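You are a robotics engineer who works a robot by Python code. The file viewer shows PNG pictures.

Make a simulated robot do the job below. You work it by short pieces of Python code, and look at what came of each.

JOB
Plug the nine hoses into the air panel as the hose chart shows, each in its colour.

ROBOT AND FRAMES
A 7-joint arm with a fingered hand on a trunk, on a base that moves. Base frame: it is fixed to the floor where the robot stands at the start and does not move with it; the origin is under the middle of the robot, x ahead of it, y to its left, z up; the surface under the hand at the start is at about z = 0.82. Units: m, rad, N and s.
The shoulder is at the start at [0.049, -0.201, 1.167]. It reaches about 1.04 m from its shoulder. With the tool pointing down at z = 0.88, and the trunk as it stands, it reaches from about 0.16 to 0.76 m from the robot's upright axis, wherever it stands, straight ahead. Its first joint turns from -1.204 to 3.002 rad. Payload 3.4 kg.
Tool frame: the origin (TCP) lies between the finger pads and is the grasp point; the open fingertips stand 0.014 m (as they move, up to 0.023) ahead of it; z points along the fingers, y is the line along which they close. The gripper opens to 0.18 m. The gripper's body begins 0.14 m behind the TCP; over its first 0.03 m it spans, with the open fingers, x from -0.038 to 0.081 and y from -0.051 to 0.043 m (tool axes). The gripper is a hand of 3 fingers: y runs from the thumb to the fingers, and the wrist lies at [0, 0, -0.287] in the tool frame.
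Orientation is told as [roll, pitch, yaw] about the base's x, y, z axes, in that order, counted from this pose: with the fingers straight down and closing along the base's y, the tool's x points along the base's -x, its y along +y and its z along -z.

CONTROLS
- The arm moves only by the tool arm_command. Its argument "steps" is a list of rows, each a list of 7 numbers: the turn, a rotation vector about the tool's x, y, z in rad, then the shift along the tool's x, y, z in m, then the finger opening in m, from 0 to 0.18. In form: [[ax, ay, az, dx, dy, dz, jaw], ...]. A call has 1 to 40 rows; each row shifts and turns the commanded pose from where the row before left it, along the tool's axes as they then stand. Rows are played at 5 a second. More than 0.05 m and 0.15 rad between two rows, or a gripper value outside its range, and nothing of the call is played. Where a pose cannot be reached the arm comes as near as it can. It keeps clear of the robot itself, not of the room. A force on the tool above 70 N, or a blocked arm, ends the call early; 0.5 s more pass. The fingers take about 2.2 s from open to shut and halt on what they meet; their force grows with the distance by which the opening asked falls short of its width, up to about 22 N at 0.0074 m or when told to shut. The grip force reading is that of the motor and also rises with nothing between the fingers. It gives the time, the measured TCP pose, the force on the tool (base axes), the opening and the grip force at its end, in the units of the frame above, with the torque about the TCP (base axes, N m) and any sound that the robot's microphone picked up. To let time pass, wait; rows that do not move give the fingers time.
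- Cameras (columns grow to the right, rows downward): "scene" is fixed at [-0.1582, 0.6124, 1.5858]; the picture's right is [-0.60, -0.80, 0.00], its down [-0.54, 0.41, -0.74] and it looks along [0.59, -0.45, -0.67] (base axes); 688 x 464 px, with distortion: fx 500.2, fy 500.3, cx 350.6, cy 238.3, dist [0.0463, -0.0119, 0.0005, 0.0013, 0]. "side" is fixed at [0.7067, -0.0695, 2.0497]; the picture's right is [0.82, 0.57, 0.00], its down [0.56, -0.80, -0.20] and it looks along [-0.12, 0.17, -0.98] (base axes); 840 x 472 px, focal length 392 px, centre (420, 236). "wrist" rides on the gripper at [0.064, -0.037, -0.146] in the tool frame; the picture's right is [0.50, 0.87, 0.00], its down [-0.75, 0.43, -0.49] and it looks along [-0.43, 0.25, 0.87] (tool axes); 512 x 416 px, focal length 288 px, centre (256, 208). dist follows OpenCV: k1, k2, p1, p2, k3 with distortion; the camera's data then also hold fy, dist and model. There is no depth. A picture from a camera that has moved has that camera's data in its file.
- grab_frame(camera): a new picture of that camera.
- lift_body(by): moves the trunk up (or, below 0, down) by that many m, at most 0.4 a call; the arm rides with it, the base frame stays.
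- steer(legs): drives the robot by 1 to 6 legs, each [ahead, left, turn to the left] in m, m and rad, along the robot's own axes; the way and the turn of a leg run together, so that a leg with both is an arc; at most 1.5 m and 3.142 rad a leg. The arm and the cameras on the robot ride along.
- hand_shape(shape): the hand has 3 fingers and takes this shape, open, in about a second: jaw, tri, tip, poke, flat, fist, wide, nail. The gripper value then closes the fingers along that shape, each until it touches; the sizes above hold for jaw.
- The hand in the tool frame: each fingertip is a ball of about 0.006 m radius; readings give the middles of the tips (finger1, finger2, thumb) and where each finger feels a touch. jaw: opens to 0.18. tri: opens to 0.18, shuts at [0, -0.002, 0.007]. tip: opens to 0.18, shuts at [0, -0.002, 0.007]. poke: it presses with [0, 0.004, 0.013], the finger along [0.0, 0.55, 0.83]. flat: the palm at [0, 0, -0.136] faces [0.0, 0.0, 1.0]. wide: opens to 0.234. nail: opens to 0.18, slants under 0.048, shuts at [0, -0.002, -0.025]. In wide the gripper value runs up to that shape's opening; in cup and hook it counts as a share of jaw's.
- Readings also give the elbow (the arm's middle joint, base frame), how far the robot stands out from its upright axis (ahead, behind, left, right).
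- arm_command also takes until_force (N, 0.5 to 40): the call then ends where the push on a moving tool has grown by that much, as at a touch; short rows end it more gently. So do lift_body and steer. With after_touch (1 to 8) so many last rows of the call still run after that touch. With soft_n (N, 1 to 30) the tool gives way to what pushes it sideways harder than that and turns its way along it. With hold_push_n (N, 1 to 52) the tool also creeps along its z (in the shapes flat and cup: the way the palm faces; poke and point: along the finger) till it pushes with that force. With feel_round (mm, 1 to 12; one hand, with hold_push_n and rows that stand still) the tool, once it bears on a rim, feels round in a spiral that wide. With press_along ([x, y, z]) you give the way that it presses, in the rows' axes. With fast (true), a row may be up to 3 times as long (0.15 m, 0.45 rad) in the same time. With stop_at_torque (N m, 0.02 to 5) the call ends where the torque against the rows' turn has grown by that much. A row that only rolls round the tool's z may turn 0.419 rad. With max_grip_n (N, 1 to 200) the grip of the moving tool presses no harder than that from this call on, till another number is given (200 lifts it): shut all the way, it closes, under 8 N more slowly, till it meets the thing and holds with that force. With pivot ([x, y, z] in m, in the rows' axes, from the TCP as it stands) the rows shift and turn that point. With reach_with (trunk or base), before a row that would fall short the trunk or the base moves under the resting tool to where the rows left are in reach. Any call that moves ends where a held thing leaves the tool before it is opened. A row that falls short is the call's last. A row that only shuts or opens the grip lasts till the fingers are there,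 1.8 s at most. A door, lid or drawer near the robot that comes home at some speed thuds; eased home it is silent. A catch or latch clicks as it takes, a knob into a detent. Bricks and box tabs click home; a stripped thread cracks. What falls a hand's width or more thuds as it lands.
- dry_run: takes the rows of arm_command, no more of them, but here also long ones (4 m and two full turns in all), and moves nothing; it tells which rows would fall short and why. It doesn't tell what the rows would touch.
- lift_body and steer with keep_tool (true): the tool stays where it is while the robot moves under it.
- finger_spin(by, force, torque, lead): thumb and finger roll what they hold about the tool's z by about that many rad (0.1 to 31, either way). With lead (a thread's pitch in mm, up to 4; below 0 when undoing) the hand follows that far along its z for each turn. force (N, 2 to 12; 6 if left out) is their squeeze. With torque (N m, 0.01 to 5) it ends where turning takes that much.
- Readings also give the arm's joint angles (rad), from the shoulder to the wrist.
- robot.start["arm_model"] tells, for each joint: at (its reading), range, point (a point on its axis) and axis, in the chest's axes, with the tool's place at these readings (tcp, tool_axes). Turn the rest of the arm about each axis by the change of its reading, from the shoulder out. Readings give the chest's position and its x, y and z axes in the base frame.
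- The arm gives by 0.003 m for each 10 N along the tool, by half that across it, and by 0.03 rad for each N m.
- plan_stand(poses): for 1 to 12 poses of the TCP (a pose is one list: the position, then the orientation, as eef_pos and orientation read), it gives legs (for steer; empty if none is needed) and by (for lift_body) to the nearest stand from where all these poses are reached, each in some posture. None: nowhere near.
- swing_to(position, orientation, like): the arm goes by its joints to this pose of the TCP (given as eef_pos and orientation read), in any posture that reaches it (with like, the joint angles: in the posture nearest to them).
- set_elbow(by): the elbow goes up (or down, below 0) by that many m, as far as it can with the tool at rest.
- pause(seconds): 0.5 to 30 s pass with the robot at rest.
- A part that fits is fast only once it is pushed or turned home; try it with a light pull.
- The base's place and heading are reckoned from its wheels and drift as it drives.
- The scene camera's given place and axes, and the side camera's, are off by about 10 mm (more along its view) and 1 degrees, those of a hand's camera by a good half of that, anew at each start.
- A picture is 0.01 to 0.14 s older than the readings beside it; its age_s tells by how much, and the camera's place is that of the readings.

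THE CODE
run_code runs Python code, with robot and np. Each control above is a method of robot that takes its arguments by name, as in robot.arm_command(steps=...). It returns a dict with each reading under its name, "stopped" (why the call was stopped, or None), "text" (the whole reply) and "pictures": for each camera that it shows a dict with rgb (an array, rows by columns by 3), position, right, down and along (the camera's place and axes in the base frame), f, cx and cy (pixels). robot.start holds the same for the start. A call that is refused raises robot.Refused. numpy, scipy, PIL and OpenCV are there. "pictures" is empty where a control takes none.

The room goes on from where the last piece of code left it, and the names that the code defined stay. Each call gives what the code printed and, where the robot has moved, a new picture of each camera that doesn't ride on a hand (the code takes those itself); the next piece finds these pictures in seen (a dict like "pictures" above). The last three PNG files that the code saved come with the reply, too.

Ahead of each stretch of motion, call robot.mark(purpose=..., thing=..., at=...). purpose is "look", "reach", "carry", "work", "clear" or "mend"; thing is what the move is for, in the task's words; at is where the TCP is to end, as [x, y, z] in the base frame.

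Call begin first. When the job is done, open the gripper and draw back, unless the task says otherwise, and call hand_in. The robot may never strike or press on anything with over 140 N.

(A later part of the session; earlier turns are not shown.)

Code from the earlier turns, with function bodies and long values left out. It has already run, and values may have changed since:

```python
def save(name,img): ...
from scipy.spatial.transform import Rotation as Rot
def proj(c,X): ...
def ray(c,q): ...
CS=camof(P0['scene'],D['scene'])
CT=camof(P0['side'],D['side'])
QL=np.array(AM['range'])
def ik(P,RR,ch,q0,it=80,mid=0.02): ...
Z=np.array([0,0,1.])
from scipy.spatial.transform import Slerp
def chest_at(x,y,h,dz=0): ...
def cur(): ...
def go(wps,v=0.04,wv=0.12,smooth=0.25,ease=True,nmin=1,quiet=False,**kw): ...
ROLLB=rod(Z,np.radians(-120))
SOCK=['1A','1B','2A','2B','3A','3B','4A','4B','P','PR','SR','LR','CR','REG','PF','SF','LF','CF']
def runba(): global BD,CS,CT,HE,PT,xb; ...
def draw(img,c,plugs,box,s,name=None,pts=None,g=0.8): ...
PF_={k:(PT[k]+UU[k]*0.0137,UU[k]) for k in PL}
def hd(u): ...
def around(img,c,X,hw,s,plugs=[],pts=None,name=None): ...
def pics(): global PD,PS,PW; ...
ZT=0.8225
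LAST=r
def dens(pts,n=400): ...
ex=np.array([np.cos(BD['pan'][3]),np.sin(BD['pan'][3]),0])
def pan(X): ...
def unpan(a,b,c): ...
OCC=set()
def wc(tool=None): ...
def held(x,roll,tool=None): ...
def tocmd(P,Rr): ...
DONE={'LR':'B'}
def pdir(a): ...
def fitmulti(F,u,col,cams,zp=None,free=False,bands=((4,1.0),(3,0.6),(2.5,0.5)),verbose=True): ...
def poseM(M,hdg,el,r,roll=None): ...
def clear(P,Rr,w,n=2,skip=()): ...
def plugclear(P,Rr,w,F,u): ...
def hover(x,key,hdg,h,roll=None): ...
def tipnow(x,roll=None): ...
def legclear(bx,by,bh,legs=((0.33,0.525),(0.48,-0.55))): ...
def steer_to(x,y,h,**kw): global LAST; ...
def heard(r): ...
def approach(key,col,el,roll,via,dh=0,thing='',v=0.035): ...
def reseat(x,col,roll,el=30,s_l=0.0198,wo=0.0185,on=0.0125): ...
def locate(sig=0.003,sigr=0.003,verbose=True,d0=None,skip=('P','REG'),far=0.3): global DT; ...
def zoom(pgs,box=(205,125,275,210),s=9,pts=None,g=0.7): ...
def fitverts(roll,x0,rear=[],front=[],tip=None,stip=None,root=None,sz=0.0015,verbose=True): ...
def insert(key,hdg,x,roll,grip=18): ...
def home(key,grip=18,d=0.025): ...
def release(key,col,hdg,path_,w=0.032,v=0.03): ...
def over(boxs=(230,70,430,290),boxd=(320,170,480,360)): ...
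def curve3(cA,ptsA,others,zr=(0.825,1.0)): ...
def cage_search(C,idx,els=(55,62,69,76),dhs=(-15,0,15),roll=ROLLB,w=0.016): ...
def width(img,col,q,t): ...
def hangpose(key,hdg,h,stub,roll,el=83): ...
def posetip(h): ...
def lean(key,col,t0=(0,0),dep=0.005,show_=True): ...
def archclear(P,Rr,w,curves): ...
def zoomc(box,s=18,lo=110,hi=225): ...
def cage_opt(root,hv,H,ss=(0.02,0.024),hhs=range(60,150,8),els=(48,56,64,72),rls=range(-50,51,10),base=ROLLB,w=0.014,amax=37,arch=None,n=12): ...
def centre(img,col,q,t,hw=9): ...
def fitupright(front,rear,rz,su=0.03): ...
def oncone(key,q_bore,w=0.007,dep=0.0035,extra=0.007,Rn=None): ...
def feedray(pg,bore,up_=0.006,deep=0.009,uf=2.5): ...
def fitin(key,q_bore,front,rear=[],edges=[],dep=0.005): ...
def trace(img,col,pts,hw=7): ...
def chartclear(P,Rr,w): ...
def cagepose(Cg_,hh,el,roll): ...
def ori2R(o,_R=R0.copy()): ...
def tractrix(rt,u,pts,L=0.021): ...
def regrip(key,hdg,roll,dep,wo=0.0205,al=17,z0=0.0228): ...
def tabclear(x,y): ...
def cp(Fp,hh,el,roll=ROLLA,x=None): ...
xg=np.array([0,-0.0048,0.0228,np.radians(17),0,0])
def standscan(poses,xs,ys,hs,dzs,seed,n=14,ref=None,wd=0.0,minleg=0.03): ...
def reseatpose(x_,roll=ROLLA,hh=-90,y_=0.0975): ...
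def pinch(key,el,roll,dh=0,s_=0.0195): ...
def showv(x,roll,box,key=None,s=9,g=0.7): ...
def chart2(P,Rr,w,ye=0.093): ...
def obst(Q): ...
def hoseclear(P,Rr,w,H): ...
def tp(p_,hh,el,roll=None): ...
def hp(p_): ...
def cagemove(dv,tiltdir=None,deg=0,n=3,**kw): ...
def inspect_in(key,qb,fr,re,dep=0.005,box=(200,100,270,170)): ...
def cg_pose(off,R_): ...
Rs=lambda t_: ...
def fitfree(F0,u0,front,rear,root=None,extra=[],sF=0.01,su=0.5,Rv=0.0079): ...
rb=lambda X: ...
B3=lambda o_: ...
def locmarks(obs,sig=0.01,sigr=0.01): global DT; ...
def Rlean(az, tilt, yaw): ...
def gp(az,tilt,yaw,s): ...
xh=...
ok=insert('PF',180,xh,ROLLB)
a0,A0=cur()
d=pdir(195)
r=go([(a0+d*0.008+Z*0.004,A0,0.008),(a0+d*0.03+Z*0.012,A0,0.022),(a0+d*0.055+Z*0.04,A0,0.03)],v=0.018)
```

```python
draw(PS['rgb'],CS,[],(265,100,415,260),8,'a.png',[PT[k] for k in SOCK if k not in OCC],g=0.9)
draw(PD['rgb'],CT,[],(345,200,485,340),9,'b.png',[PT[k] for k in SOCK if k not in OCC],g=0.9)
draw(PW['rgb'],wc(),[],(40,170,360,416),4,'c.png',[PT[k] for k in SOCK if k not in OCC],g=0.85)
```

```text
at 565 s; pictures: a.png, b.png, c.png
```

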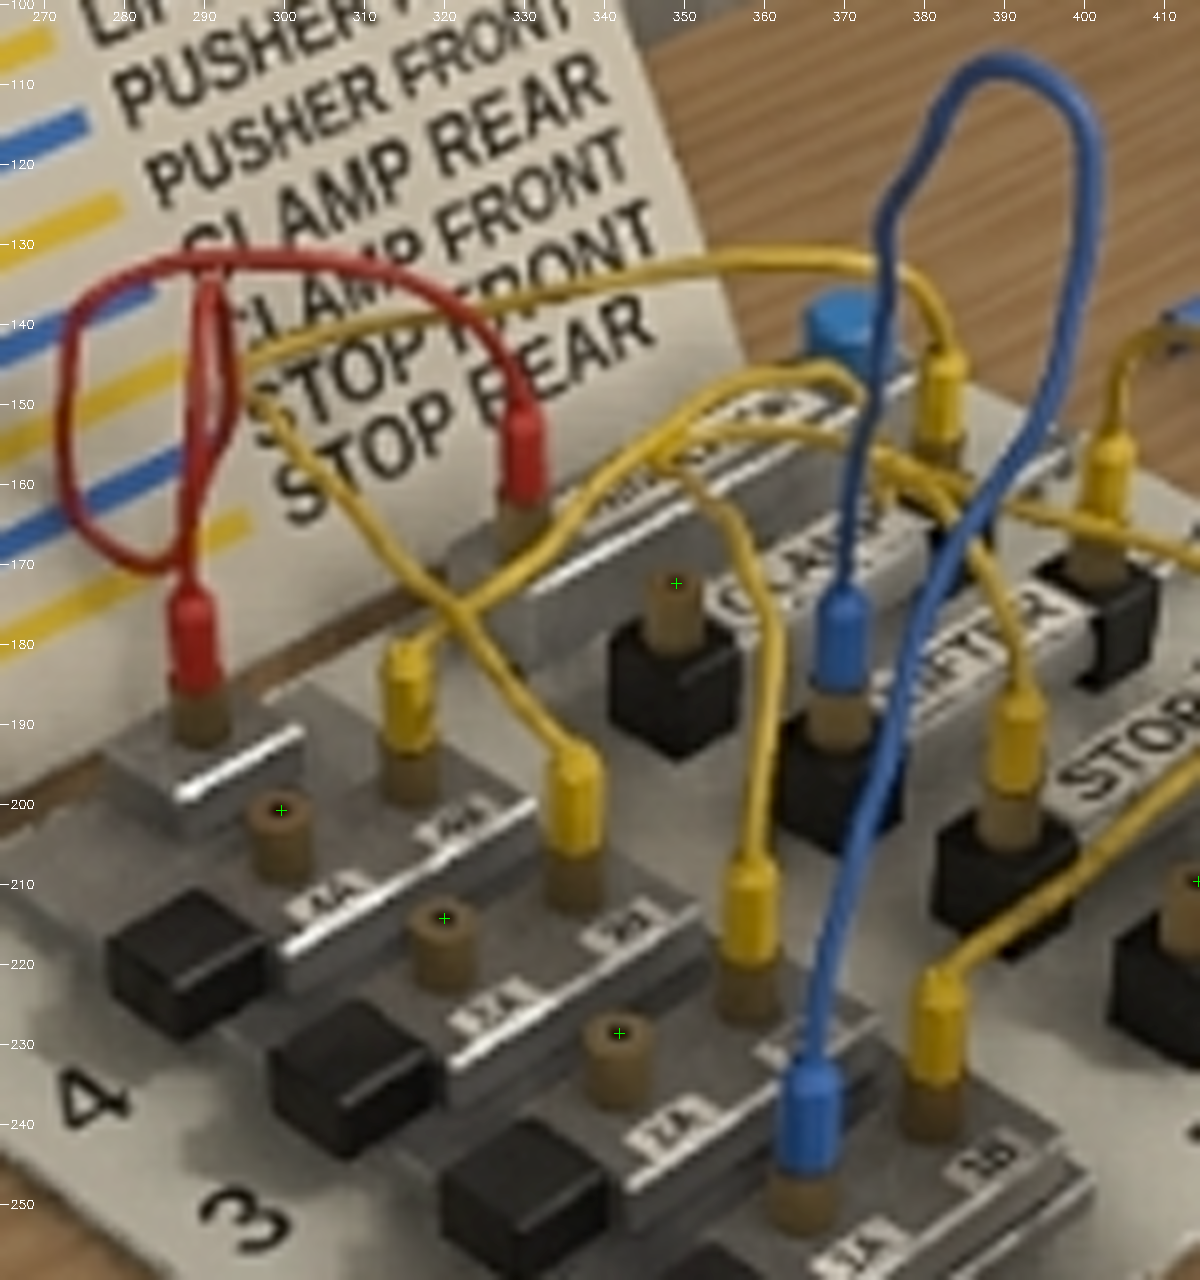

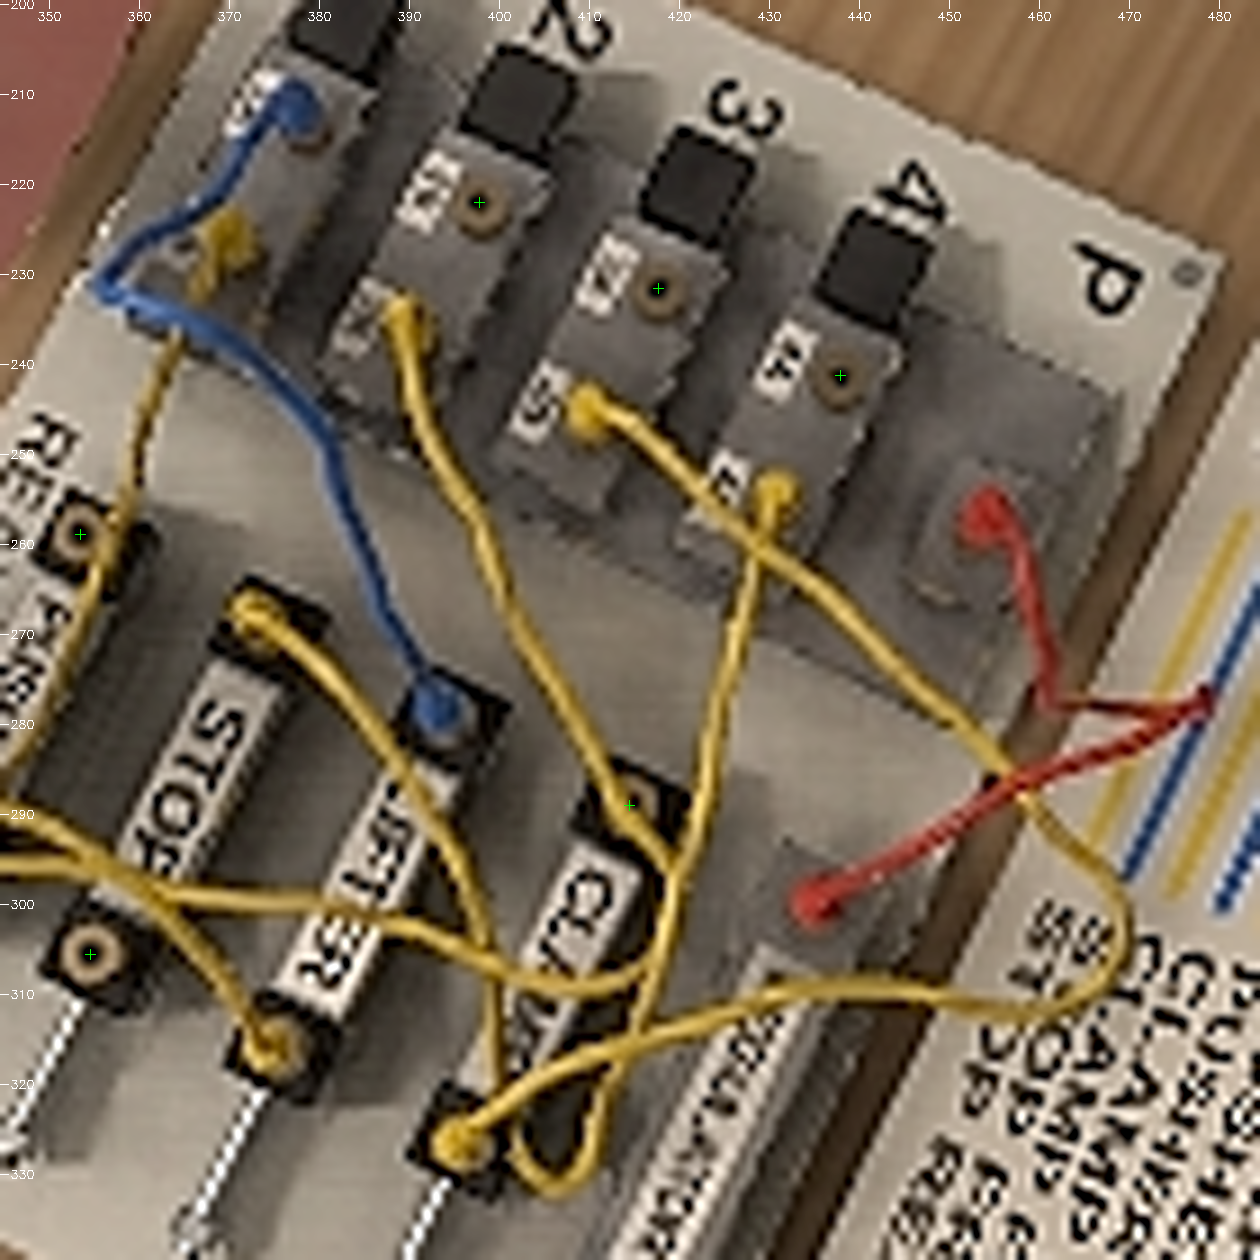

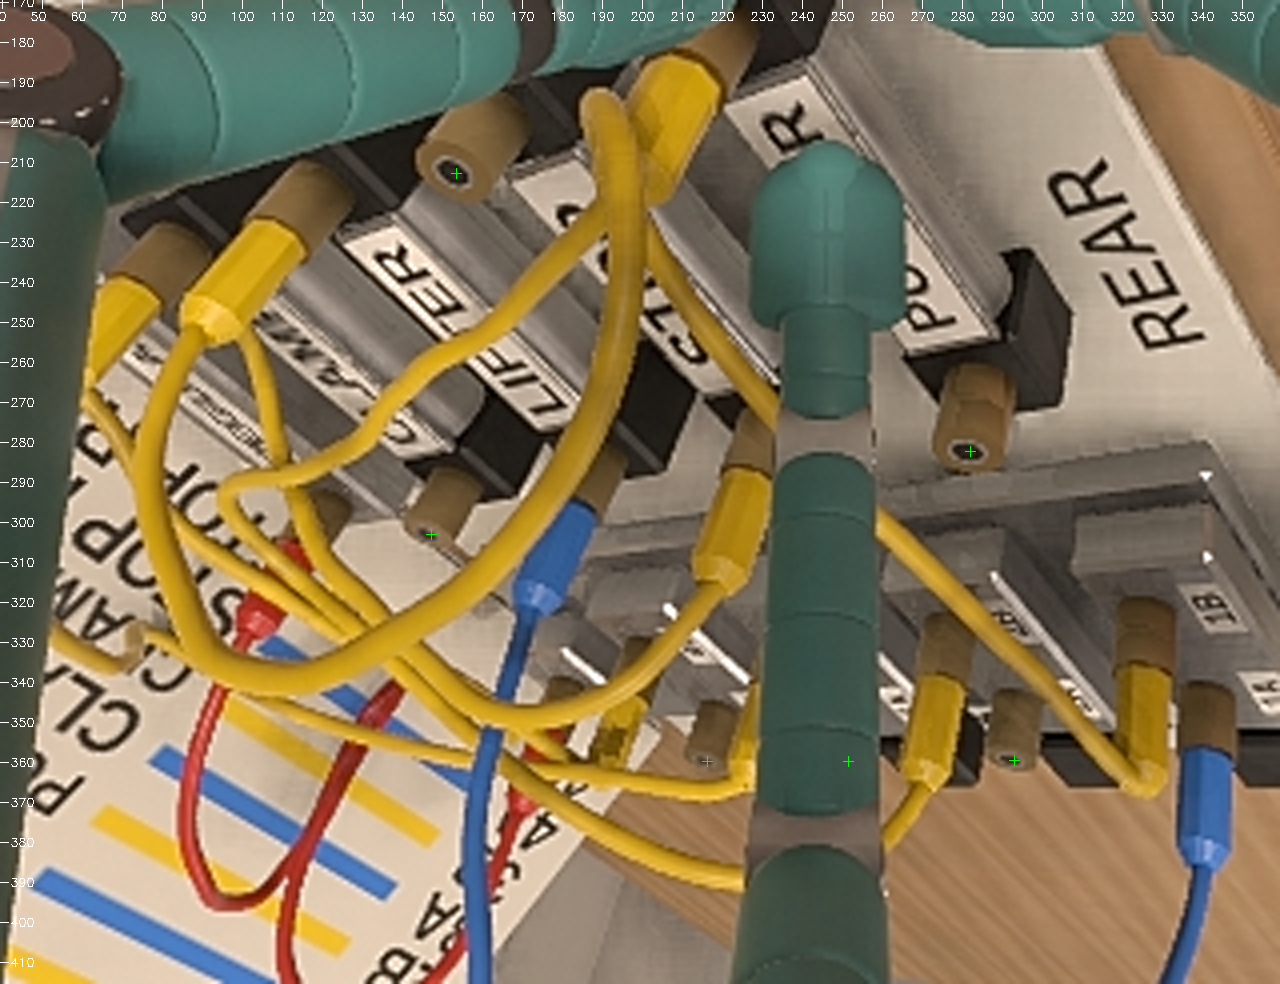

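```python
np.set_printoptions(suppress=True,linewidth=160)
HS={}
def H3(n,d,s,w=None,zr=(0.86,1.2)):
    C=curve3(CT,d,[(CS,s)]+([(wc(),w)] if w else []),zr=zr);print(n);print(np.c_[pan(C[:,:3]),C[:,3]].round(3).tolist());HS[n]=C[:,:3]
H3('2B',[(389.5,238),(391.5,247),(397,257),(401.5,269),(407,279),(412,288),(418,295),(418,303),(409,309),(398,306.5),(388,302),(372,299.5),(355,296.5),(340,295)],
   [(358.5,207),(360,195),(361,180),(358.5,170),(355,163),(347,157),(350,154.5),(360,153.3),(373,155.5),(390,162.5),(405,166.5),(420,172),(435,175),(446,177)],zr=(0.88,1.0))
H3('1B',[(368,231),(362,242),(359,255),(354,269),(349,281),(342,291),(333,298),(327,297),(325,293),(330,289),(340,288),(350,292),(360,298),(368,306),(373,313)],
   [(383,221),(392,214),(402,206),(415,194),(428,186),(440,181),(450,177),(456,172),(452,168),(440,160),(428,151),(418,143),(410,140),(405,145),(403.5,153)],zr=(0.88,1.02))
H3('4B',[(430,257),(427,268),(424,280),(421.5,292),(418,304),(415,315),(411,325),(406,331.5),(402,326),(400,315),(398.5,302),(394,291),(387,281),(380,272),(374,268)],
   [(316,180),(323,175),(333,168),(341,158),(349,152),(357,147.5),(367,146),(372,149),(375,156),(380,160),(386,168),(390,176),(392,185)],zr=(0.87,1.02))
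H3('3B',[(411,245),(420,251),(429,259.5),(440,269),(452,281),(462,292),(469,302),(464,311),(452,311),(437,309.5),(422,313),(408,318),(398,325)],
   [(336,193),(328,183),(322,175),(312,166),(303,157),(296,149),(294,145),(305,141),(325,138),(345,133.5),(362,131.5),(376,133),(382,139),(382.5,145)],zr=(0.88,1.05))
H3('1A',[(375,212),(371,218),(366,224),(360,227),(356,231),(362,234.5),(370,238),(377,244),(381,250),(384,259),(388,269),(392,276)],
   [(366,232),(368,215),(374,196),(380,177),(387,163),(395,150),(399,135),(400.5,119),(397,111),(390,107.5),(383,112),(379,120),(375,128),(374.5,142),(371.5,158),(369.7,172)],zr=(0.9,1.2))
H3('P',[(455,258),(458,264),(461,276),(470,278),(478,277.5),(468,282),(457,287),(447,293),(437,299)],
   [(288,173),(288.5,155),(290,136),(292.5,137),(294,148),(290,160),(287,170),(280,169),(274,163),(272.5,150),(274,138),(285,132.5),(300,132),(315,134),(325,141),(329.5,150)],zr=(0.88,1.1))
for k in ['B3a','B3b','B4a','B4b']:
    PF_[k]=fitmulti(*PF_[k],'B',[(CS,PS['rgb'],'s'),(CT,PD['rgb'],'d')])
save('a.png',np.hstack([draw(PS['rgb'],CS,[PF_[k] for k in ['B3a','B3b','B4a','B4b']],(400,105,500,180),7),draw(PD['rgb'],CT,[PF_[k] for k in ['B3a','B3b','B4a','B4b']],(335,340,410,415),7)]))
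draw(PD['rgb'],CT,[],(295,400,365,472),12,'b.png')
```

```text
2B
[[0.082, -0.069, 0.974, 0.009], [0.096, -0.087, 0.953, 0.326], [0.123, -0.106, 0.957, 0.055], [0.148, -0.129, 0.94, 0.102], [0.176, -0.149, 0.955, 0.14], [0.199, -0.164, 0.937, 0.09], [0.222, -0.173, 0.913, 0.034], [0.232, -0.193, 0.908, 0.076], [0.216, -0.22, 0.906, 0.078], [0.185, -0.227, 0.91, 0.133], [0.154, -0.228, 0.912, 0.14], [0.109, -0.242, 0.911, 0.075], [0.061, -0.256, 0.908, 0.138], [0.021, -0.271, 0.911, 0.105]]
1B
[[0.005, -0.069, 0.909, 0.046], [0.005, -0.107, 0.913, 0.048], [0.014, -0.144, 0.906, 0.163], [0.02, -0.187, 0.904, 0.181], [0.023, -0.225, 0.899, 0.14], [0.018, -0.259, 0.898, 0.064], [0.013, -0.286, 0.938, 0.117], [-0.006, -0.292, 0.929, 0.098], [-0.016, -0.284, 0.933, 0.284], [-0.004, -0.268, 0.952, 0.115], [0.023, -0.253, 0.969, 0.039], [0.055, -0.25, 0.979, 0.096], [0.087, -0.252, 0.982, 0.046], [0.114, -0.262, 0.963, 0.007], [0.131, -0.274, 0.924, 0.066]]
4B
[[0.205, -0.059, 0.916, 0.123], [0.211, -0.091, 0.913, 0.096], [0.219, -0.127, 0.913, 0.079], [0.227, -0.161, 0.918, 0.042], [0.233, -0.196, 0.916, 0.11], [0.239, -0.227, 0.91, 0.054], [0.241, -0.257, 0.9, 0.108], [0.236, -0.281, 0.879, 0.059], [0.219, -0.272, 0.873, 0.044], [0.2, -0.246, 0.9, 0.063], [0.182, -0.216, 0.936, 0.046], [0.158, -0.194, 0.947, 0.056], [0.128, -0.178, 0.95, 0.064], [0.099, -0.165, 0.953, 0.078], [0.076, -0.161, 0.935, 0.039]]
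3B
[[0.152, -0.072, 1.046, 0.065], [0.172, -0.057, 0.924, 0.025], [0.206, -0.068, 0.924, 0.102], [0.247, -0.088, 0.988, 0.024], [0.291, -0.099, 0.96, 0.097], [0.332, -0.109, 0.909, 0.089], [0.363, -0.125, 0.901, 0.048], [0.36, -0.155, 0.906, 0.017], [0.328, -0.171, 0.919, 0.061], [0.288, -0.187, 0.938, 0.107], [0.255, -0.214, 0.95, 0.078], [0.226, -0.243, 0.953, 0.086], [0.209, -0.272, 0.936, 0.041]]
1A
[[0.025, -0.033, 1.037, 0.015], [0.015, -0.046, 1.002, 0.037], [0.019, -0.072, 1.036, 0.12], [0.033, -0.101, 1.138, 0.027], [0.023, -0.111, 1.115, 0.045], [0.026, -0.104, 1.05, 0.15], [0.041, -0.098, 1.011, 0.078], [0.057, -0.099, 0.963, 0.073], [0.069, -0.105, 0.929, 0.076], [0.085, -0.122, 0.904, 0.016], [0.121, -0.15, 0.996, 0.053], [0.134, -0.159, 0.948, 0.06]]
P
[[0.271, -0.035, 0.946, 0.09], [0.285, -0.054, 0.993, 0.044], [0.309, -0.071, 0.928, 0.023], [0.331, -0.072, 0.977, 0.102], [0.357, -0.05, 0.907, 0.039], [0.331, -0.084, 0.973, 0.099], [0.31, -0.109, 0.971, 0.074], [0.293, -0.135, 0.962, 0.036], [0.276, -0.16, 0.923, 0.084]]
F [ 0.1268 -0.422   0.8302] hdg(panel) 87.5 pitch 0.0 rms [('s', 89, 0.43), ('d', 94, 0.17)]
F [ 0.1666 -0.4257  0.8302] hdg(panel) 85.5 pitch 0.0 rms [('s', 85, 0.41), ('d', 96, 0.18)]
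F [ 0.1994 -0.4506  0.8302] hdg(panel) 85.4 pitch 0.0 rms [('s', 87, 0.42), ('d', 95, 0.18)]
F [ 0.2425 -0.4571  0.8302] hdg(panel) 85.2 pitch -0.0 rms [('s', 85, 0.39), ('d', 97, 0.2)]
at 565 s; pictures: a.png, b.png
```

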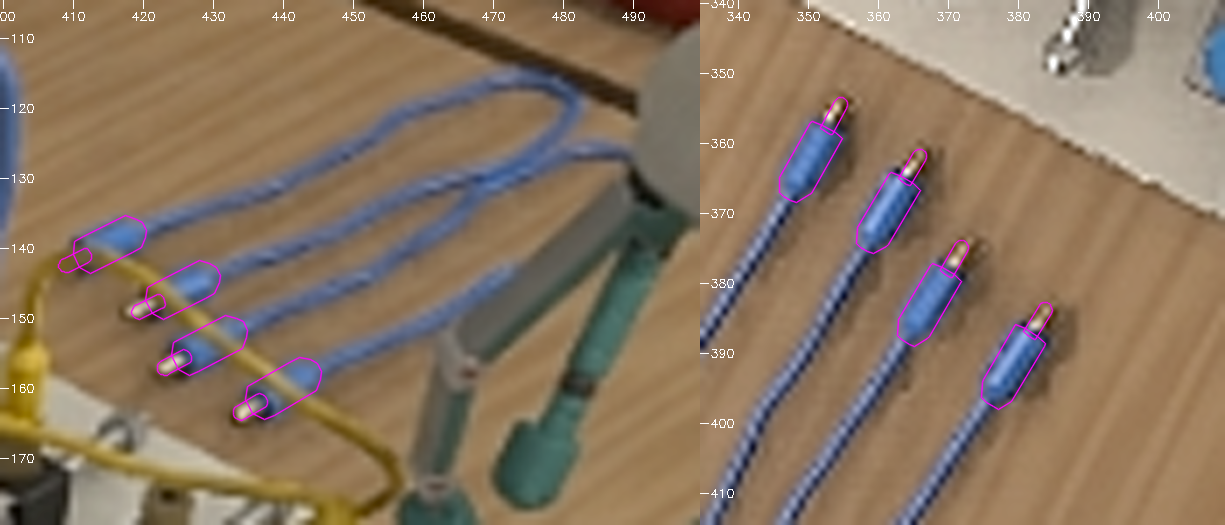

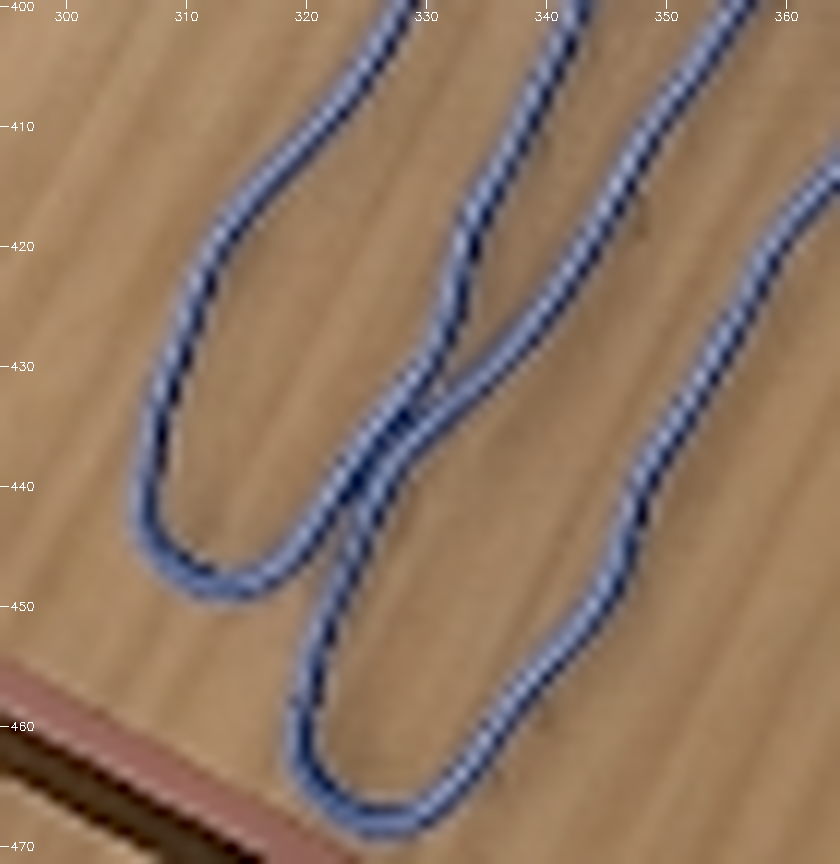

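```python
def curveV(cA,ptsA,others,z0,z1,zr=(0.86,1.2),lam=0.02):
    Bs=[(c,dens(p)) for c,p in others];zs=np.arange(zr[0],zr[1],0.001);Xs=[];Ds=[]
    for q in ptsA:
        d_=ray(cA,q);X=cA['t']+np.outer((zs-cA['t'][2])/d_[2],d_);Xs.append(X)
        Ds.append(sum(np.linalg.norm(proj(c,X)[:,None]-B[None],axis=2).min(1)**2 for c,B in Bs))
    cost=Ds[0]+((zs-z0)/0.01)**2;bk=[]
    for i in range(1,len(Xs)):
        T_=cost[:,None]+lam*((zs[:,None]-zs[None])/0.01)**2;bk.append(T_.argmin(0));cost=T_.min(0)+Ds[i]
    j=(cost+((zs-z1)/0.01)**2).argmin();idx=[j]
    for b in bk[::-1]: j=b[j];idx.append(j)
    return np.array([X[j] for X,j in zip(Xs,idx[::-1])])
HS['1A']=np.array([PT['1A']+Z*0.031]+list(curveV(CT,[(375,212),(371,218),(366,224),(360,227),(356,231),(362,234.5),(370,238),(377,244),(381,250),(384,259),(388,269),(392,276)],[(CS,[(366,232),(368,215),(374,196),(380,177),(387,163),(395,150),(399,135),(400.5,119),(397,111),(390,107.5),(383,112),(379,120),(375,128),(374.5,142),(371.5,158),(369.7,172)])],0.93,0.94,lam=0.1))+[PT['LR']+Z*0.031])
print(pan(HS['1A']).round(3).tolist())
HS['3B'][0]=PT['3B']+Z*0.031;HS['3B'][3]=unpan(0.245,-0.08,0.92);HS['3B'][4]=unpan(0.29,-0.093,0.915)
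HS['2B'][0]=PT['2B']+Z*0.035
print('LAST chest',LAST['chest position'])
def pinchpose(k,el=42,roll=None): 
    F,u=PF_[k];return poseM(F-u*0.0195+Z*(0.0025+ZT-F[2]),hd(u)-hd(ex),el,0.016,ROLLB if roll is None else roll)
def rsp(x_,hh=90): return reseatpose(x_,ROLLB,hh,-0.367)
for k,hs in (('CR',(30,60,90,120,150,180)),('SF',(30,60,90,120,150,180)),('4A',(30,60,90,120,150,180)),('3A',(30,60,90,120,150,180))):
    for h in hs:
        P_,R_=hover(xg,k,h,-0.015);print(k,h,clear(P_,R_,0.022,2,skip=(k,)),archclear(P_,R_,0.022,{n:v for n,v in HS.items() if n in('1A','P','3B')}))
```

```text
[[0.0, 0.0, 0.915], [0.005, -0.014, 0.945], [0.015, -0.046, 1.001], [0.019, -0.072, 1.036], [0.015, -0.09, 1.063], [0.022, -0.11, 1.109], [0.044, -0.114, 1.129], [0.063, -0.112, 1.12], [0.08, -0.114, 1.092], [0.092, -0.121, 1.071], [0.104, -0.135, 1.035], [0.121, -0.15, 0.995], [0.134, -0.159, 0.946], [0.136, -0.16, 0.915]]
LAST chest [-0.0431, 0.4309, 1.2824]
CR 30 [(21.0, 'cyl3', 'f1', 0), (21.3, 'REG', 'f1', 9)] (0.012, 'P', 16)
CR 60 [(21.0, 'cyl3', 'f1', 0), (22.9, 'LR', 'th', 7)] (0.02, '3B', 35)
CR 90 [(21.0, 'cyl3', 'f1', 0), (24.2, 'LR', 'th', 7)] (0.019, '1A', 64)
CR 120 [(21.0, 'cyl3', 'f1', 0), (24.3, 'REG', 'f2', 7)] (-0.01, '1A', 75)
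CR 150 [(19.2, 'LR', 'f1', 9), (21.0, 'cyl3', 'f1', 0)] (0.012, '1A', 72)
CR 180 [(1.5, 'LR', 'f1', 9), (21.1, 'cyl3', 'f1', 0)] (-0.009, '1A', 13)
SF 30 [(19.1, 'LF', 'f1', 9), (21.0, 'cyl1', 'f1', 0)] (0.026, '1A', 75)
SF 60 [(21.0, 'cyl1', 'f1', 0), (22.9, 'PF', 'th', 7)] (0.045, '1A', 75)
SF 90 [(21.0, 'cyl1', 'f1', 0), (24.2, 'LF', 'f2', 7)] (0.032, '1A', 74)
SF 120 [(21.0, 'cyl1', 'f1', 0), (22.9, 'LF', 'f2', 7)] (0.04, '1A', 74)
SF 150 [(19.2, 'PF', 'f1', 9), (21.0, 'cyl1', 'f1', 0)] (0.075, '1A', 74)
SF 180 [(1.5, 'PF', 'f1', 9), (21.0, 'cyl1', 'f1', 0)] (0.08, '1A', 40)
4A 30 [(7.7, '4B', 'f2', 5), (22.0, 'valve3', 'f1', 0)] (0.024, '3B', 32)
4A 60 [(18.5, '4B', 'f2', 4), (22.0, 'valve3', 'f1', 0)] (0.026, 'P', 35)
4A 90 [(22.0, 'valve3', 'f1', 0), (22.9, 'P', 'f2', 7)] (0.026, 'P', 34)
4A 120 [(18.5, '4B', 'th', 4), (22.0, 'valve3', 'f1', 0)] (0.022, '3B', 56)
4A 150 [(7.7, '4B', 'th', 5), (22.0, 'valve3', 'f1', 0)] (0.019, '3B', 56)
4A 180 [(9.9, '4B', 'th', 5), (22.0, 'valve3', 'f1', 0)] (0.025, '3B', 56)
3A 30 [(7.7, '3B', 'f2', 5), (22.0, 'valve2', 'f1', 0)] (0.013, '3B', 30)
3A 60 [(18.5, '3B', 'f2', 4), (22.0, 'valve2', 'f1', 0)] (0.021, '3B', 30)
3A 90 [(22.0, 'valve2', 'f1', 0), (24.3, 'coil2', 'f1', 0)] (0.035, '3B', 27)
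3A 120 [(18.5, '3B', 'th', 4), (22.0, 'valve2', 'f1', 0)] (0.025, '3B', 52)
3A 150 [(7.7, '3B', 'th', 5), (22.0, 'valve2', 'f1', 0)] (0.013, '3B', 53)
3A 180 [(9.9, '3B', 'th', 5), (22.0, 'valve2', 'f1', 0)] (0.014, '3B', 54)
at 565 s; pictures: none, as the robot has not moved
```

```python
def midp(p1,p2,dz=0.1): return ((p1[0]+p2[0])/2+Z*dz,Slerp([0,1],Rot.from_matrix([p1[1],p2[1]]))(0.5).as_matrix())
hCR=hover(xg,'CR',70,0.0);hSF=hover(xg,'SF',85,0.0);h4A=hover(xg,'4A',90,0.0);h3A=hover(xg,'3A',90,0.0)
r1=rsp(0.235);r2=rsp(0.10)
seq=[pinchpose('B4a'),r1,midp(r1,hCR),hCR,midp(hCR,r2),pinchpose('B3a'),r2,midp(r2,hSF),hSF]
seq2=[pinchpose('B3b'),r2,midp(r2,h4A,0.2),h4A,h3A]
import time
t=time.time()
seed=np.array([0.6,0.3,-0.9,1.3,0.6,-1.0,-0.5])
P_,R_=seq[0]
ch=chest_at(0.14,0,0,0.0)
sols=[]
rng=np.random.default_rng(0)
for i in range(30):
    q,e,m,el=ik(P_,R_,ch,rng.uniform(QL[:,0]+0.3,QL[:,1]-0.3))
    if e<1e-3: sols.append((round(m,2),q.round(2),el.round(2)))
for s_ in sorted(sols,key=lambda s:-s[0])[:12]: print(s_)
print(time.time()-t)
```

```text
(np.float64(0.65), array([ 1.3 ,  1.18, -1.56,  1.21, -0.72,  1.36,  2.32]), array([ 0.35, -0.54,  1.11]))
(np.float64(0.6), array([ 1.57,  1.18, -1.97,  1.23, -0.55,  1.29,  2.24]), array([ 0.36, -0.54,  1.14]))
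(np.float64(0.6), array([ 1.57,  1.18, -1.97,  1.23, -0.55,  1.29,  2.24]), array([ 0.36, -0.54,  1.14]))
(np.float64(0.55), array([ 0.95,  1.15, -0.83,  1.52,  2.12, -1.46, -0.35]), array([ 0.34, -0.54,  1.07]))
(np.float64(0.54), array([ 0.95,  1.15, -0.83,  1.52,  2.12, -1.46, -0.35]), array([ 0.34, -0.54,  1.07]))
(np.float64(0.52), array([ 0.98,  1.12, -1.04,  1.18, -0.95,  1.48,  2.42]), array([ 0.35, -0.54,  1.06]))
(np.float64(0.52), array([ 0.97,  1.12, -1.03,  1.18, -0.96,  1.49,  2.42]), array([ 0.35, -0.54,  1.06]))
(np.float64(0.5), array([ 0.94,  1.11, -0.98,  1.17, -0.98,  1.5 ,  2.43]), array([ 0.35, -0.53,  1.05]))
(np.float64(0.26), array([1.94, 0.11, 2.31, 1.54, 1.26, 1.68, 1.13]), array([ 0.56, -0.27,  1.25]))
(np.float64(0.22), array([ 1.85,  0.07,  2.27,  1.14, -1.72, -1.79, -1.65]), array([ 0.57, -0.25,  1.22]))
(np.float64(0.22), array([ 1.85,  0.07,  2.27,  1.14, -1.72, -1.79, -1.65]), array([ 0.57, -0.25,  1.22]))
(np.float64(0.22), array([ 1.85,  0.07,  2.27,  1.14, -1.72, -1.79, -1.65]), array([ 0.57, -0.25,  1.22]))
1.0997354984283447
at 565 s; pictures: none, as the robot has not moved
```

```python
seed=np.array([0.95,1.15,-0.83,1.52,2.12,-1.46,-0.35])
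t=time.time()
res=standscan(seq+[midp(hSF,r2)]+seq2,[0.08,0.14],[-0.05,0.05,0.15],[-0.2,0,0.2,0.4],[0.0,0.11],seed,n=14)
print(time.time()-t)
```

```text
0.17 (0.08, -0.05, 0.2, 0.11) [0.72, 0.6, 0.57, 0.53, 0.34, 0.43, 0.34, 0.17, 0.17, 0.17, 0.44, 0.36, 0.35, 0.32, 0.36] [ 0.77  1.16 -0.85  1.35  2.14 -1.28 -0.52]
0.17 (0.08, 0.05, 0, 0.0) [0.43, 0.35, 0.56, 0.52, 0.54, 0.47, 0.41, 0.39, 0.17, 0.4, 0.49, 0.42, 0.5, 0.32, 0.38] [ 1.28  1.01 -1.16  1.08  2.19 -1.58 -0.56]
0.15 (0.08, -0.05, 0.2, 0.0) [0.66, 0.59, 0.51, 0.5, 0.37, 0.46, 0.25, 0.2, 0.15, 0.2, 0.44, 0.26, 0.46, 0.3, 0.35] [ 0.87  1.29 -0.8   1.51  2.19 -1.35 -0.35]
0.14 (0.14, 0.05, -0.2, 0.11) [0.49, 0.37, 0.67, 0.47, 0.43, 0.57, 0.55, 0.29, 0.14, 0.3, 0.57, 0.55, 0.39, 0.14, 0.18] [ 1.16  0.76 -1.17  1.    2.08 -1.51 -0.69]
0.12 (0.14, 0.05, -0.2, 0.0) [0.46, 0.41, 0.59, 0.46, 0.47, 0.52, 0.48, 0.32, 0.12, 0.33, 0.53, 0.48, 0.51, 0.14, 0.2] [ 1.32  0.88 -1.22  1.21  2.18 -1.55 -0.51]
0.1 (0.14, -0.05, 0, 0.0) [0.63, 0.6, 0.52, 0.46, 0.31, 0.51, 0.37, 0.13, 0.12, 0.13, 0.5, 0.38, 0.41, 0.1, 0.14] [ 0.95  1.13 -0.85  1.64  2.09 -1.38 -0.25]
0.09 (0.14, -0.05, 0, 0.11) [0.71, 0.61, 0.5, 0.47, 0.27, 0.54, 0.47, 0.09, 0.13, 0.1, 0.53, 0.48, 0.29, 0.1, 0.14] [ 0.84  1.03 -0.91  1.48  2.03 -1.3  -0.43]
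0.07 (0.08, 0.05, 0.2, 0.11) [0.53, 0.39, 0.6, 0.52, 0.37, 0.35, 0.29, 0.25, 0.07, 0.25, 0.4, 0.33, 0.32, 0.55, 0.57] [ 0.86  1.15 -0.9   1.03  2.2  -1.47 -0.74]
0.06 (0.08, -0.05, 0, 0.11) [0.6, 0.52, 0.62, 0.42, 0.48, 0.56, 0.53, 0.28, 0.3, 0.29, 0.56, 0.53, 0.49, 0.06, 0.13] [ 0.96  0.86 -0.91  1.21  1.97 -1.41 -0.48]
0.05 (0.08, -0.05, 0, 0.0) [0.56, 0.54, 0.57, 0.41, 0.51, 0.52, 0.45, 0.31, 0.29, 0.32, 0.52, 0.46, 0.56, 0.05, 0.13] [ 1.12  0.98 -0.97  1.39  2.07 -1.45 -0.31]
0.04 (0.08, 0.05, 0.2, 0.0) [0.48, 0.4, 0.46, 0.48, 0.4, 0.41, 0.19, 0.28, 0.04, 0.28, 0.39, 0.2, 0.44, 0.53, 0.58] [ 0.98  1.3  -0.9   1.23  2.25 -1.53 -0.56]
0.03 (0.08, -0.05, 0.4, 0.0) [0.36, 0.4, 0.43, 0.46, 0.25, 0.56, 0.31, 0.1, 0.03, 0.1, 0.51, 0.31, 0.34, 0.5, 0.55] [ 0.73  1.62 -0.92  1.56  2.5  -1.18 -0.56]
0.02 (0.08, -0.05, 0.4, 0.11) [0.44, 0.58, 0.44, 0.5, 0.22, 0.33, 0.02, 0.07, 0.05, 0.07, 0.28, 0.02, 0.22, 0.54, 0.56] [ 0.37  1.44 -0.66  1.41  2.42 -1.13 -0.68]
0.02 (0.08, 0.15, 0.2, 0.0) [0.23, 0.08, 0.4, 0.42, 0.48, 0.37, 0.18, 0.39, 0.02, 0.35, 0.41, 0.22, 0.3, 0.52, 0.35] [ 1.24  1.19 -1.12  0.73  2.23 -1.78 -0.84]
8.093696594238281
at 565 s; pictures: none, as the robot has not moved
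```

```python
for st in [(0.08,0.02,0.05,0.11),(0.08,0.02,0.05,0.05),(0.06,0.0,0.1,0.11),(0.08,0.0,0.12,0.11),(0.06,0.03,0.05,0.11)]:
    ch=chest_at(*st);print(st,legclear(*st[:3]),tabclear(*st[:2]))
    q=seed;o=[]
    for P_,R_ in [pinchpose('B4a'),r1,pinchpose('B4b'),pinchpose('B3a'),r2]:
        q,e,m,el=ik(P_,R_,ch,q);o.append(round(float(m),2) if e<1e-3 else -1)
    print('  picks',o)
    for k in ('CR','SF','4A','3A'):
        q=np.array([1.2,1.4,-1.3,1.7,1.6,-1.1,-0.5]);o=[]
        for h in (45,60,75,90,120,150):
            q,e,m,el=ik(*hover(xg,k,h,-0.005),ch,q);o.append((round(float(m),2) if e<1e-3 else -1,int(np.minimum(q-QL[:,0],QL[:,1]-q).argmin())+1))
        print('  ',k,o,q.round(1))
```

```text
(0.08, 0.02, 0.05, 0.11) 0.228 0.269
  picks [0.56, 0.41, 0.49, 0.59, 0.58]
   CR [(0.55, 6), (0.55, 6), (0.55, 6), (0.56, 6), (0.56, 4), (0.43, 4)] [ 1.7  0.5 -1.9  2.1  1.2 -1.4 -0. ]
   SF [(0.35, 4), (0.29, 4), (0.23, 4), (0.17, 4), (0.04, 4), (-1, 4)] [ 1.7  1.  -2.   2.5  1.  -1.5  0. ]
   4A [(0.29, 2), (0.28, 2), (0.29, 2), (0.31, 2), (0.39, 2), (0.5, 2)] [ 1.7  0.1 -1.9  1.8  1.3 -1.4  0.1]
   3A [(0.38, 2), (0.36, 2), (0.35, 2), (0.36, 2), (0.41, 2), (0.47, 4)] [ 1.8  0.1 -1.9  2.   1.3 -1.4  0.3]
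(0.08, 0.02, 0.05, 0.05) 0.228 0.269
  picks [0.55, 0.44, 0.5, 0.58, 0.55]
   CR [(0.52, 6), (0.53, 6), (0.54, 6), (0.55, 6), (0.53, 4), (0.4, 4)] [ 1.9  0.5 -2.   2.1  1.3 -1.4 -0. ]
   SF [(0.33, 4), (0.27, 4), (0.21, 4), (0.14, 4), (0.01, 4), (-1, 4)] [ 1.9  1.  -2.   2.5  1.2 -1.5 -0. ]
   4A [(0.29, 2), (0.28, 2), (0.29, 2), (0.31, 2), (0.39, 2), (0.51, 2)] [ 1.9  0.1 -1.9  1.9  1.4 -1.4  0.1]
   3A [(0.38, 2), (0.36, 2), (0.35, 2), (0.36, 2), (0.42, 2), (0.44, 4)] [ 1.9  0.1 -1.9  2.1  1.4 -1.4  0.3]
(0.06, 0.0, 0.1, 0.11) 0.239 0.291
  picks [0.57, 0.41, 0.5, 0.59, 0.58]
   CR [(0.54, 6), (0.54, 6), (0.54, 6), (0.55, 6), (0.58, 6), (0.49, 4)] [ 1.8  0.5 -2.   2.   1.2 -1.4 -0. ]
   SF [(0.4, 4), (0.34, 4), (0.28, 4), (0.21, 4), (0.09, 4), (-1, 4)] [ 1.7  1.  -2.   2.5  1.  -1.5  0. ]
   4A [(0.27, 2), (0.27, 2), (0.28, 2), (0.31, 2), (0.39, 2), (0.51, 2)] [ 1.7  0.1 -1.9  1.8  1.3 -1.4  0.1]
   3A [(0.38, 2), (0.36, 2), (0.35, 2), (0.36, 2), (0.42, 2), (0.52, 2)] [ 1.8  0.1 -1.9  2.   1.3 -1.4  0.3]
(0.08, 0.0, 0.12, 0.11) 0.232 0.272
  picks [0.59, 0.49, 0.57, 0.59, 0.57]
   CR [(0.55, 6), (0.54, 6), (0.55, 6), (0.55, 6), (0.54, 4), (0.41, 4)] [ 1.7  0.5 -1.9  2.1  1.2 -1.4  0. ]
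   SF [(0.32, 4), (0.27, 4), (0.21, 4), (0.14, 4), (0.02, 4), (-1, 4)] [ 1.7  1.  -2.   2.5  1.  -1.5  0.1]
   4A [(0.33, 2), (0.32, 2), (0.32, 2), (0.34, 2), (0.42, 2), (0.53, 2)] [ 1.7  0.1 -1.9  1.8  1.3 -1.4  0.2]
   3A [(0.42, 2), (0.39, 2), (0.38, 2), (0.39, 2), (0.44, 2), (0.48, 4)] [ 1.8  0.1 -1.9  2.   1.3 -1.4  0.4]
(0.06, 0.03, 0.05, 0.11) 0.219 0.287
  picks [0.51, -1, -1, -1, -1]
   CR [(0.54, 6), (0.54, 6), (0.55, 6), (0.56, 6), (0.58, 6), (0.48, 4)] [ 1.7  0.5 -2.   2.   1.2 -1.4 -0.1]
   SF [(0.41, 4), (0.35, 4), (0.29, 4), (0.22, 4), (0.09, 4), (0.01, 4)] [ 1.7  1.  -2.   2.5  1.  -1.5 -0.1]
   4A [(0.29, 2), (0.28, 2), (0.3, 2), (0.32, 2), (0.41, 2), (0.53, 2)] [ 1.7  0.1 -1.9  1.8  1.3 -1.4  0.1]
   3A [(0.39, 2), (0.37, 2), (0.37, 2), (0.38, 2), (0.44, 2), (0.5, 4)] [ 1.8  0.1 -1.9  2.   1.3 -1.4  0.3]
at 565 s; pictures: none, as the robot has not moved
```

```python
F,u=PF_['B4a']
robot.mark(purpose='reach',thing='blue hose plug for socket CR',at=[float(v) for v in F-u*0.02+Z*0.01])
r=steer_to(0.075,0.0,0.1)
pics();draw(PW['rgb'],wc(),[PF_[k] for k in ['B3a','B3b','B4a','B4b']],(0,0,512,416),2,'a.png',[PT[k] for k in PT if k in SOCK and k not in OCC or k[0]=='s'])
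print({k:proj(wc(),PT[k]).round(1).tolist() for k in ['PR','SF','CR','s3','s4']})
```

```text
t 568.2 p [0.5787, -0.5836, 0.9265] o [-0.103, -0.285, 0.756] F [0.3, -0.3, 0.0] T [0.04, 0.04, -0.03] w 0.0291 g 0.1 stop None
  q [1.3, 1.7, -1.499, 1.843, 1.588, -1.054, -2.091] tips [[0.0172, 0.0105, 0.0075], [-0.0177, 0.0105, 0.0067], [0.0003, -0.0214, 0.0072]]
base [0.075, -0.002, 0.089]
{'PR': [445.0, 439.9], 'SF': [382.4, 406.4], 'CR': [319.7, 423.2], 's3': [234.1, 340.4], 's4': [457.8, 340.1]}
at 568 s; pictures: scene, side, a.png
```

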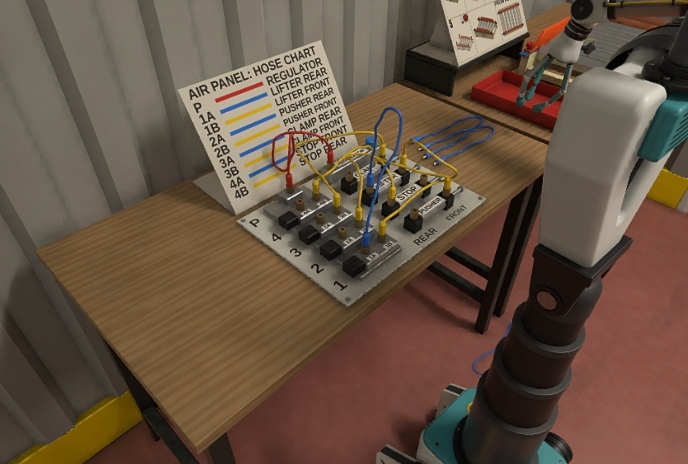

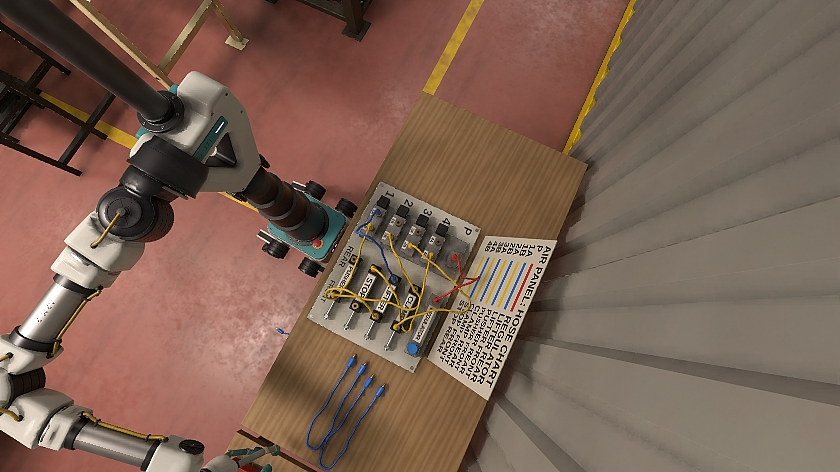

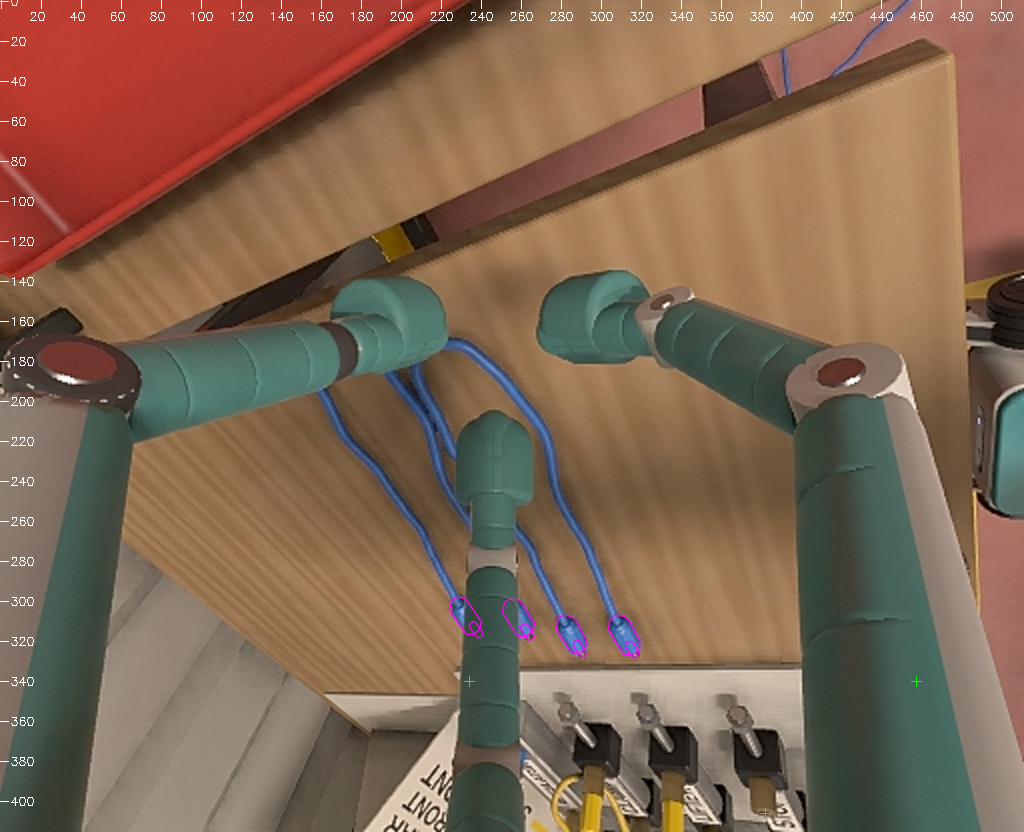

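```python
a0,A0=cur();Pp,Rp=tocmd(*pinchpose('B4a'))
via=[((a0*0.45+Pp*0.55)*[1,1,0]+Z*0.915,Slerp([0,1],Rot.from_matrix([A0,Rp]))(0.65).as_matrix(),0.03)]
F,u=approach('B4a','B',42,ROLLB,via,thing='blue hose plug for socket CR')
print(clear(*pinchpose('B4a'),0.0212,2))
for k in ['B3b','B4b']: print(k,plugclear(*pinchpose('B4a'),0.0212,*PF_[k]))
draw(PW['rgb'],wc(),[PF_[k] for k in ['B3a','B3b','B4a','B4b']],(0,0,512,416),2,'c.png',[PT[k] for k in PT if k in SOCK and k not in OCC or k[0]=='s'])
```

```text
20 every row is in reach
fingertips at the last pose, as now bent (base frame): [[0.683, -0.286, 0.86], [0.703, -0.305, 0.837], [0.667, -0.308, 0.837]]
err [-0.3  1.9  2.1] [0.1, 0.3, -0.2] [1.183, 0.99, -1.443, 1.049, 2.346, -1.314, -0.695]
F [ 0.2024 -0.4489  0.8302] hdg(panel) 81.7 pitch 0.0 rms [('w', 894, 0.09)]
  moved [3.  1.7 0. ]
[(-3.7, 'table', 'f2', 0), (67.8, 'plate', 'f1', 0)]
B3b [26.  40.4 -4.5]
B4b [29.6 -0.6 43. ]
at 573 s; pictures: scene, side, a.png, b.png, c.png
```

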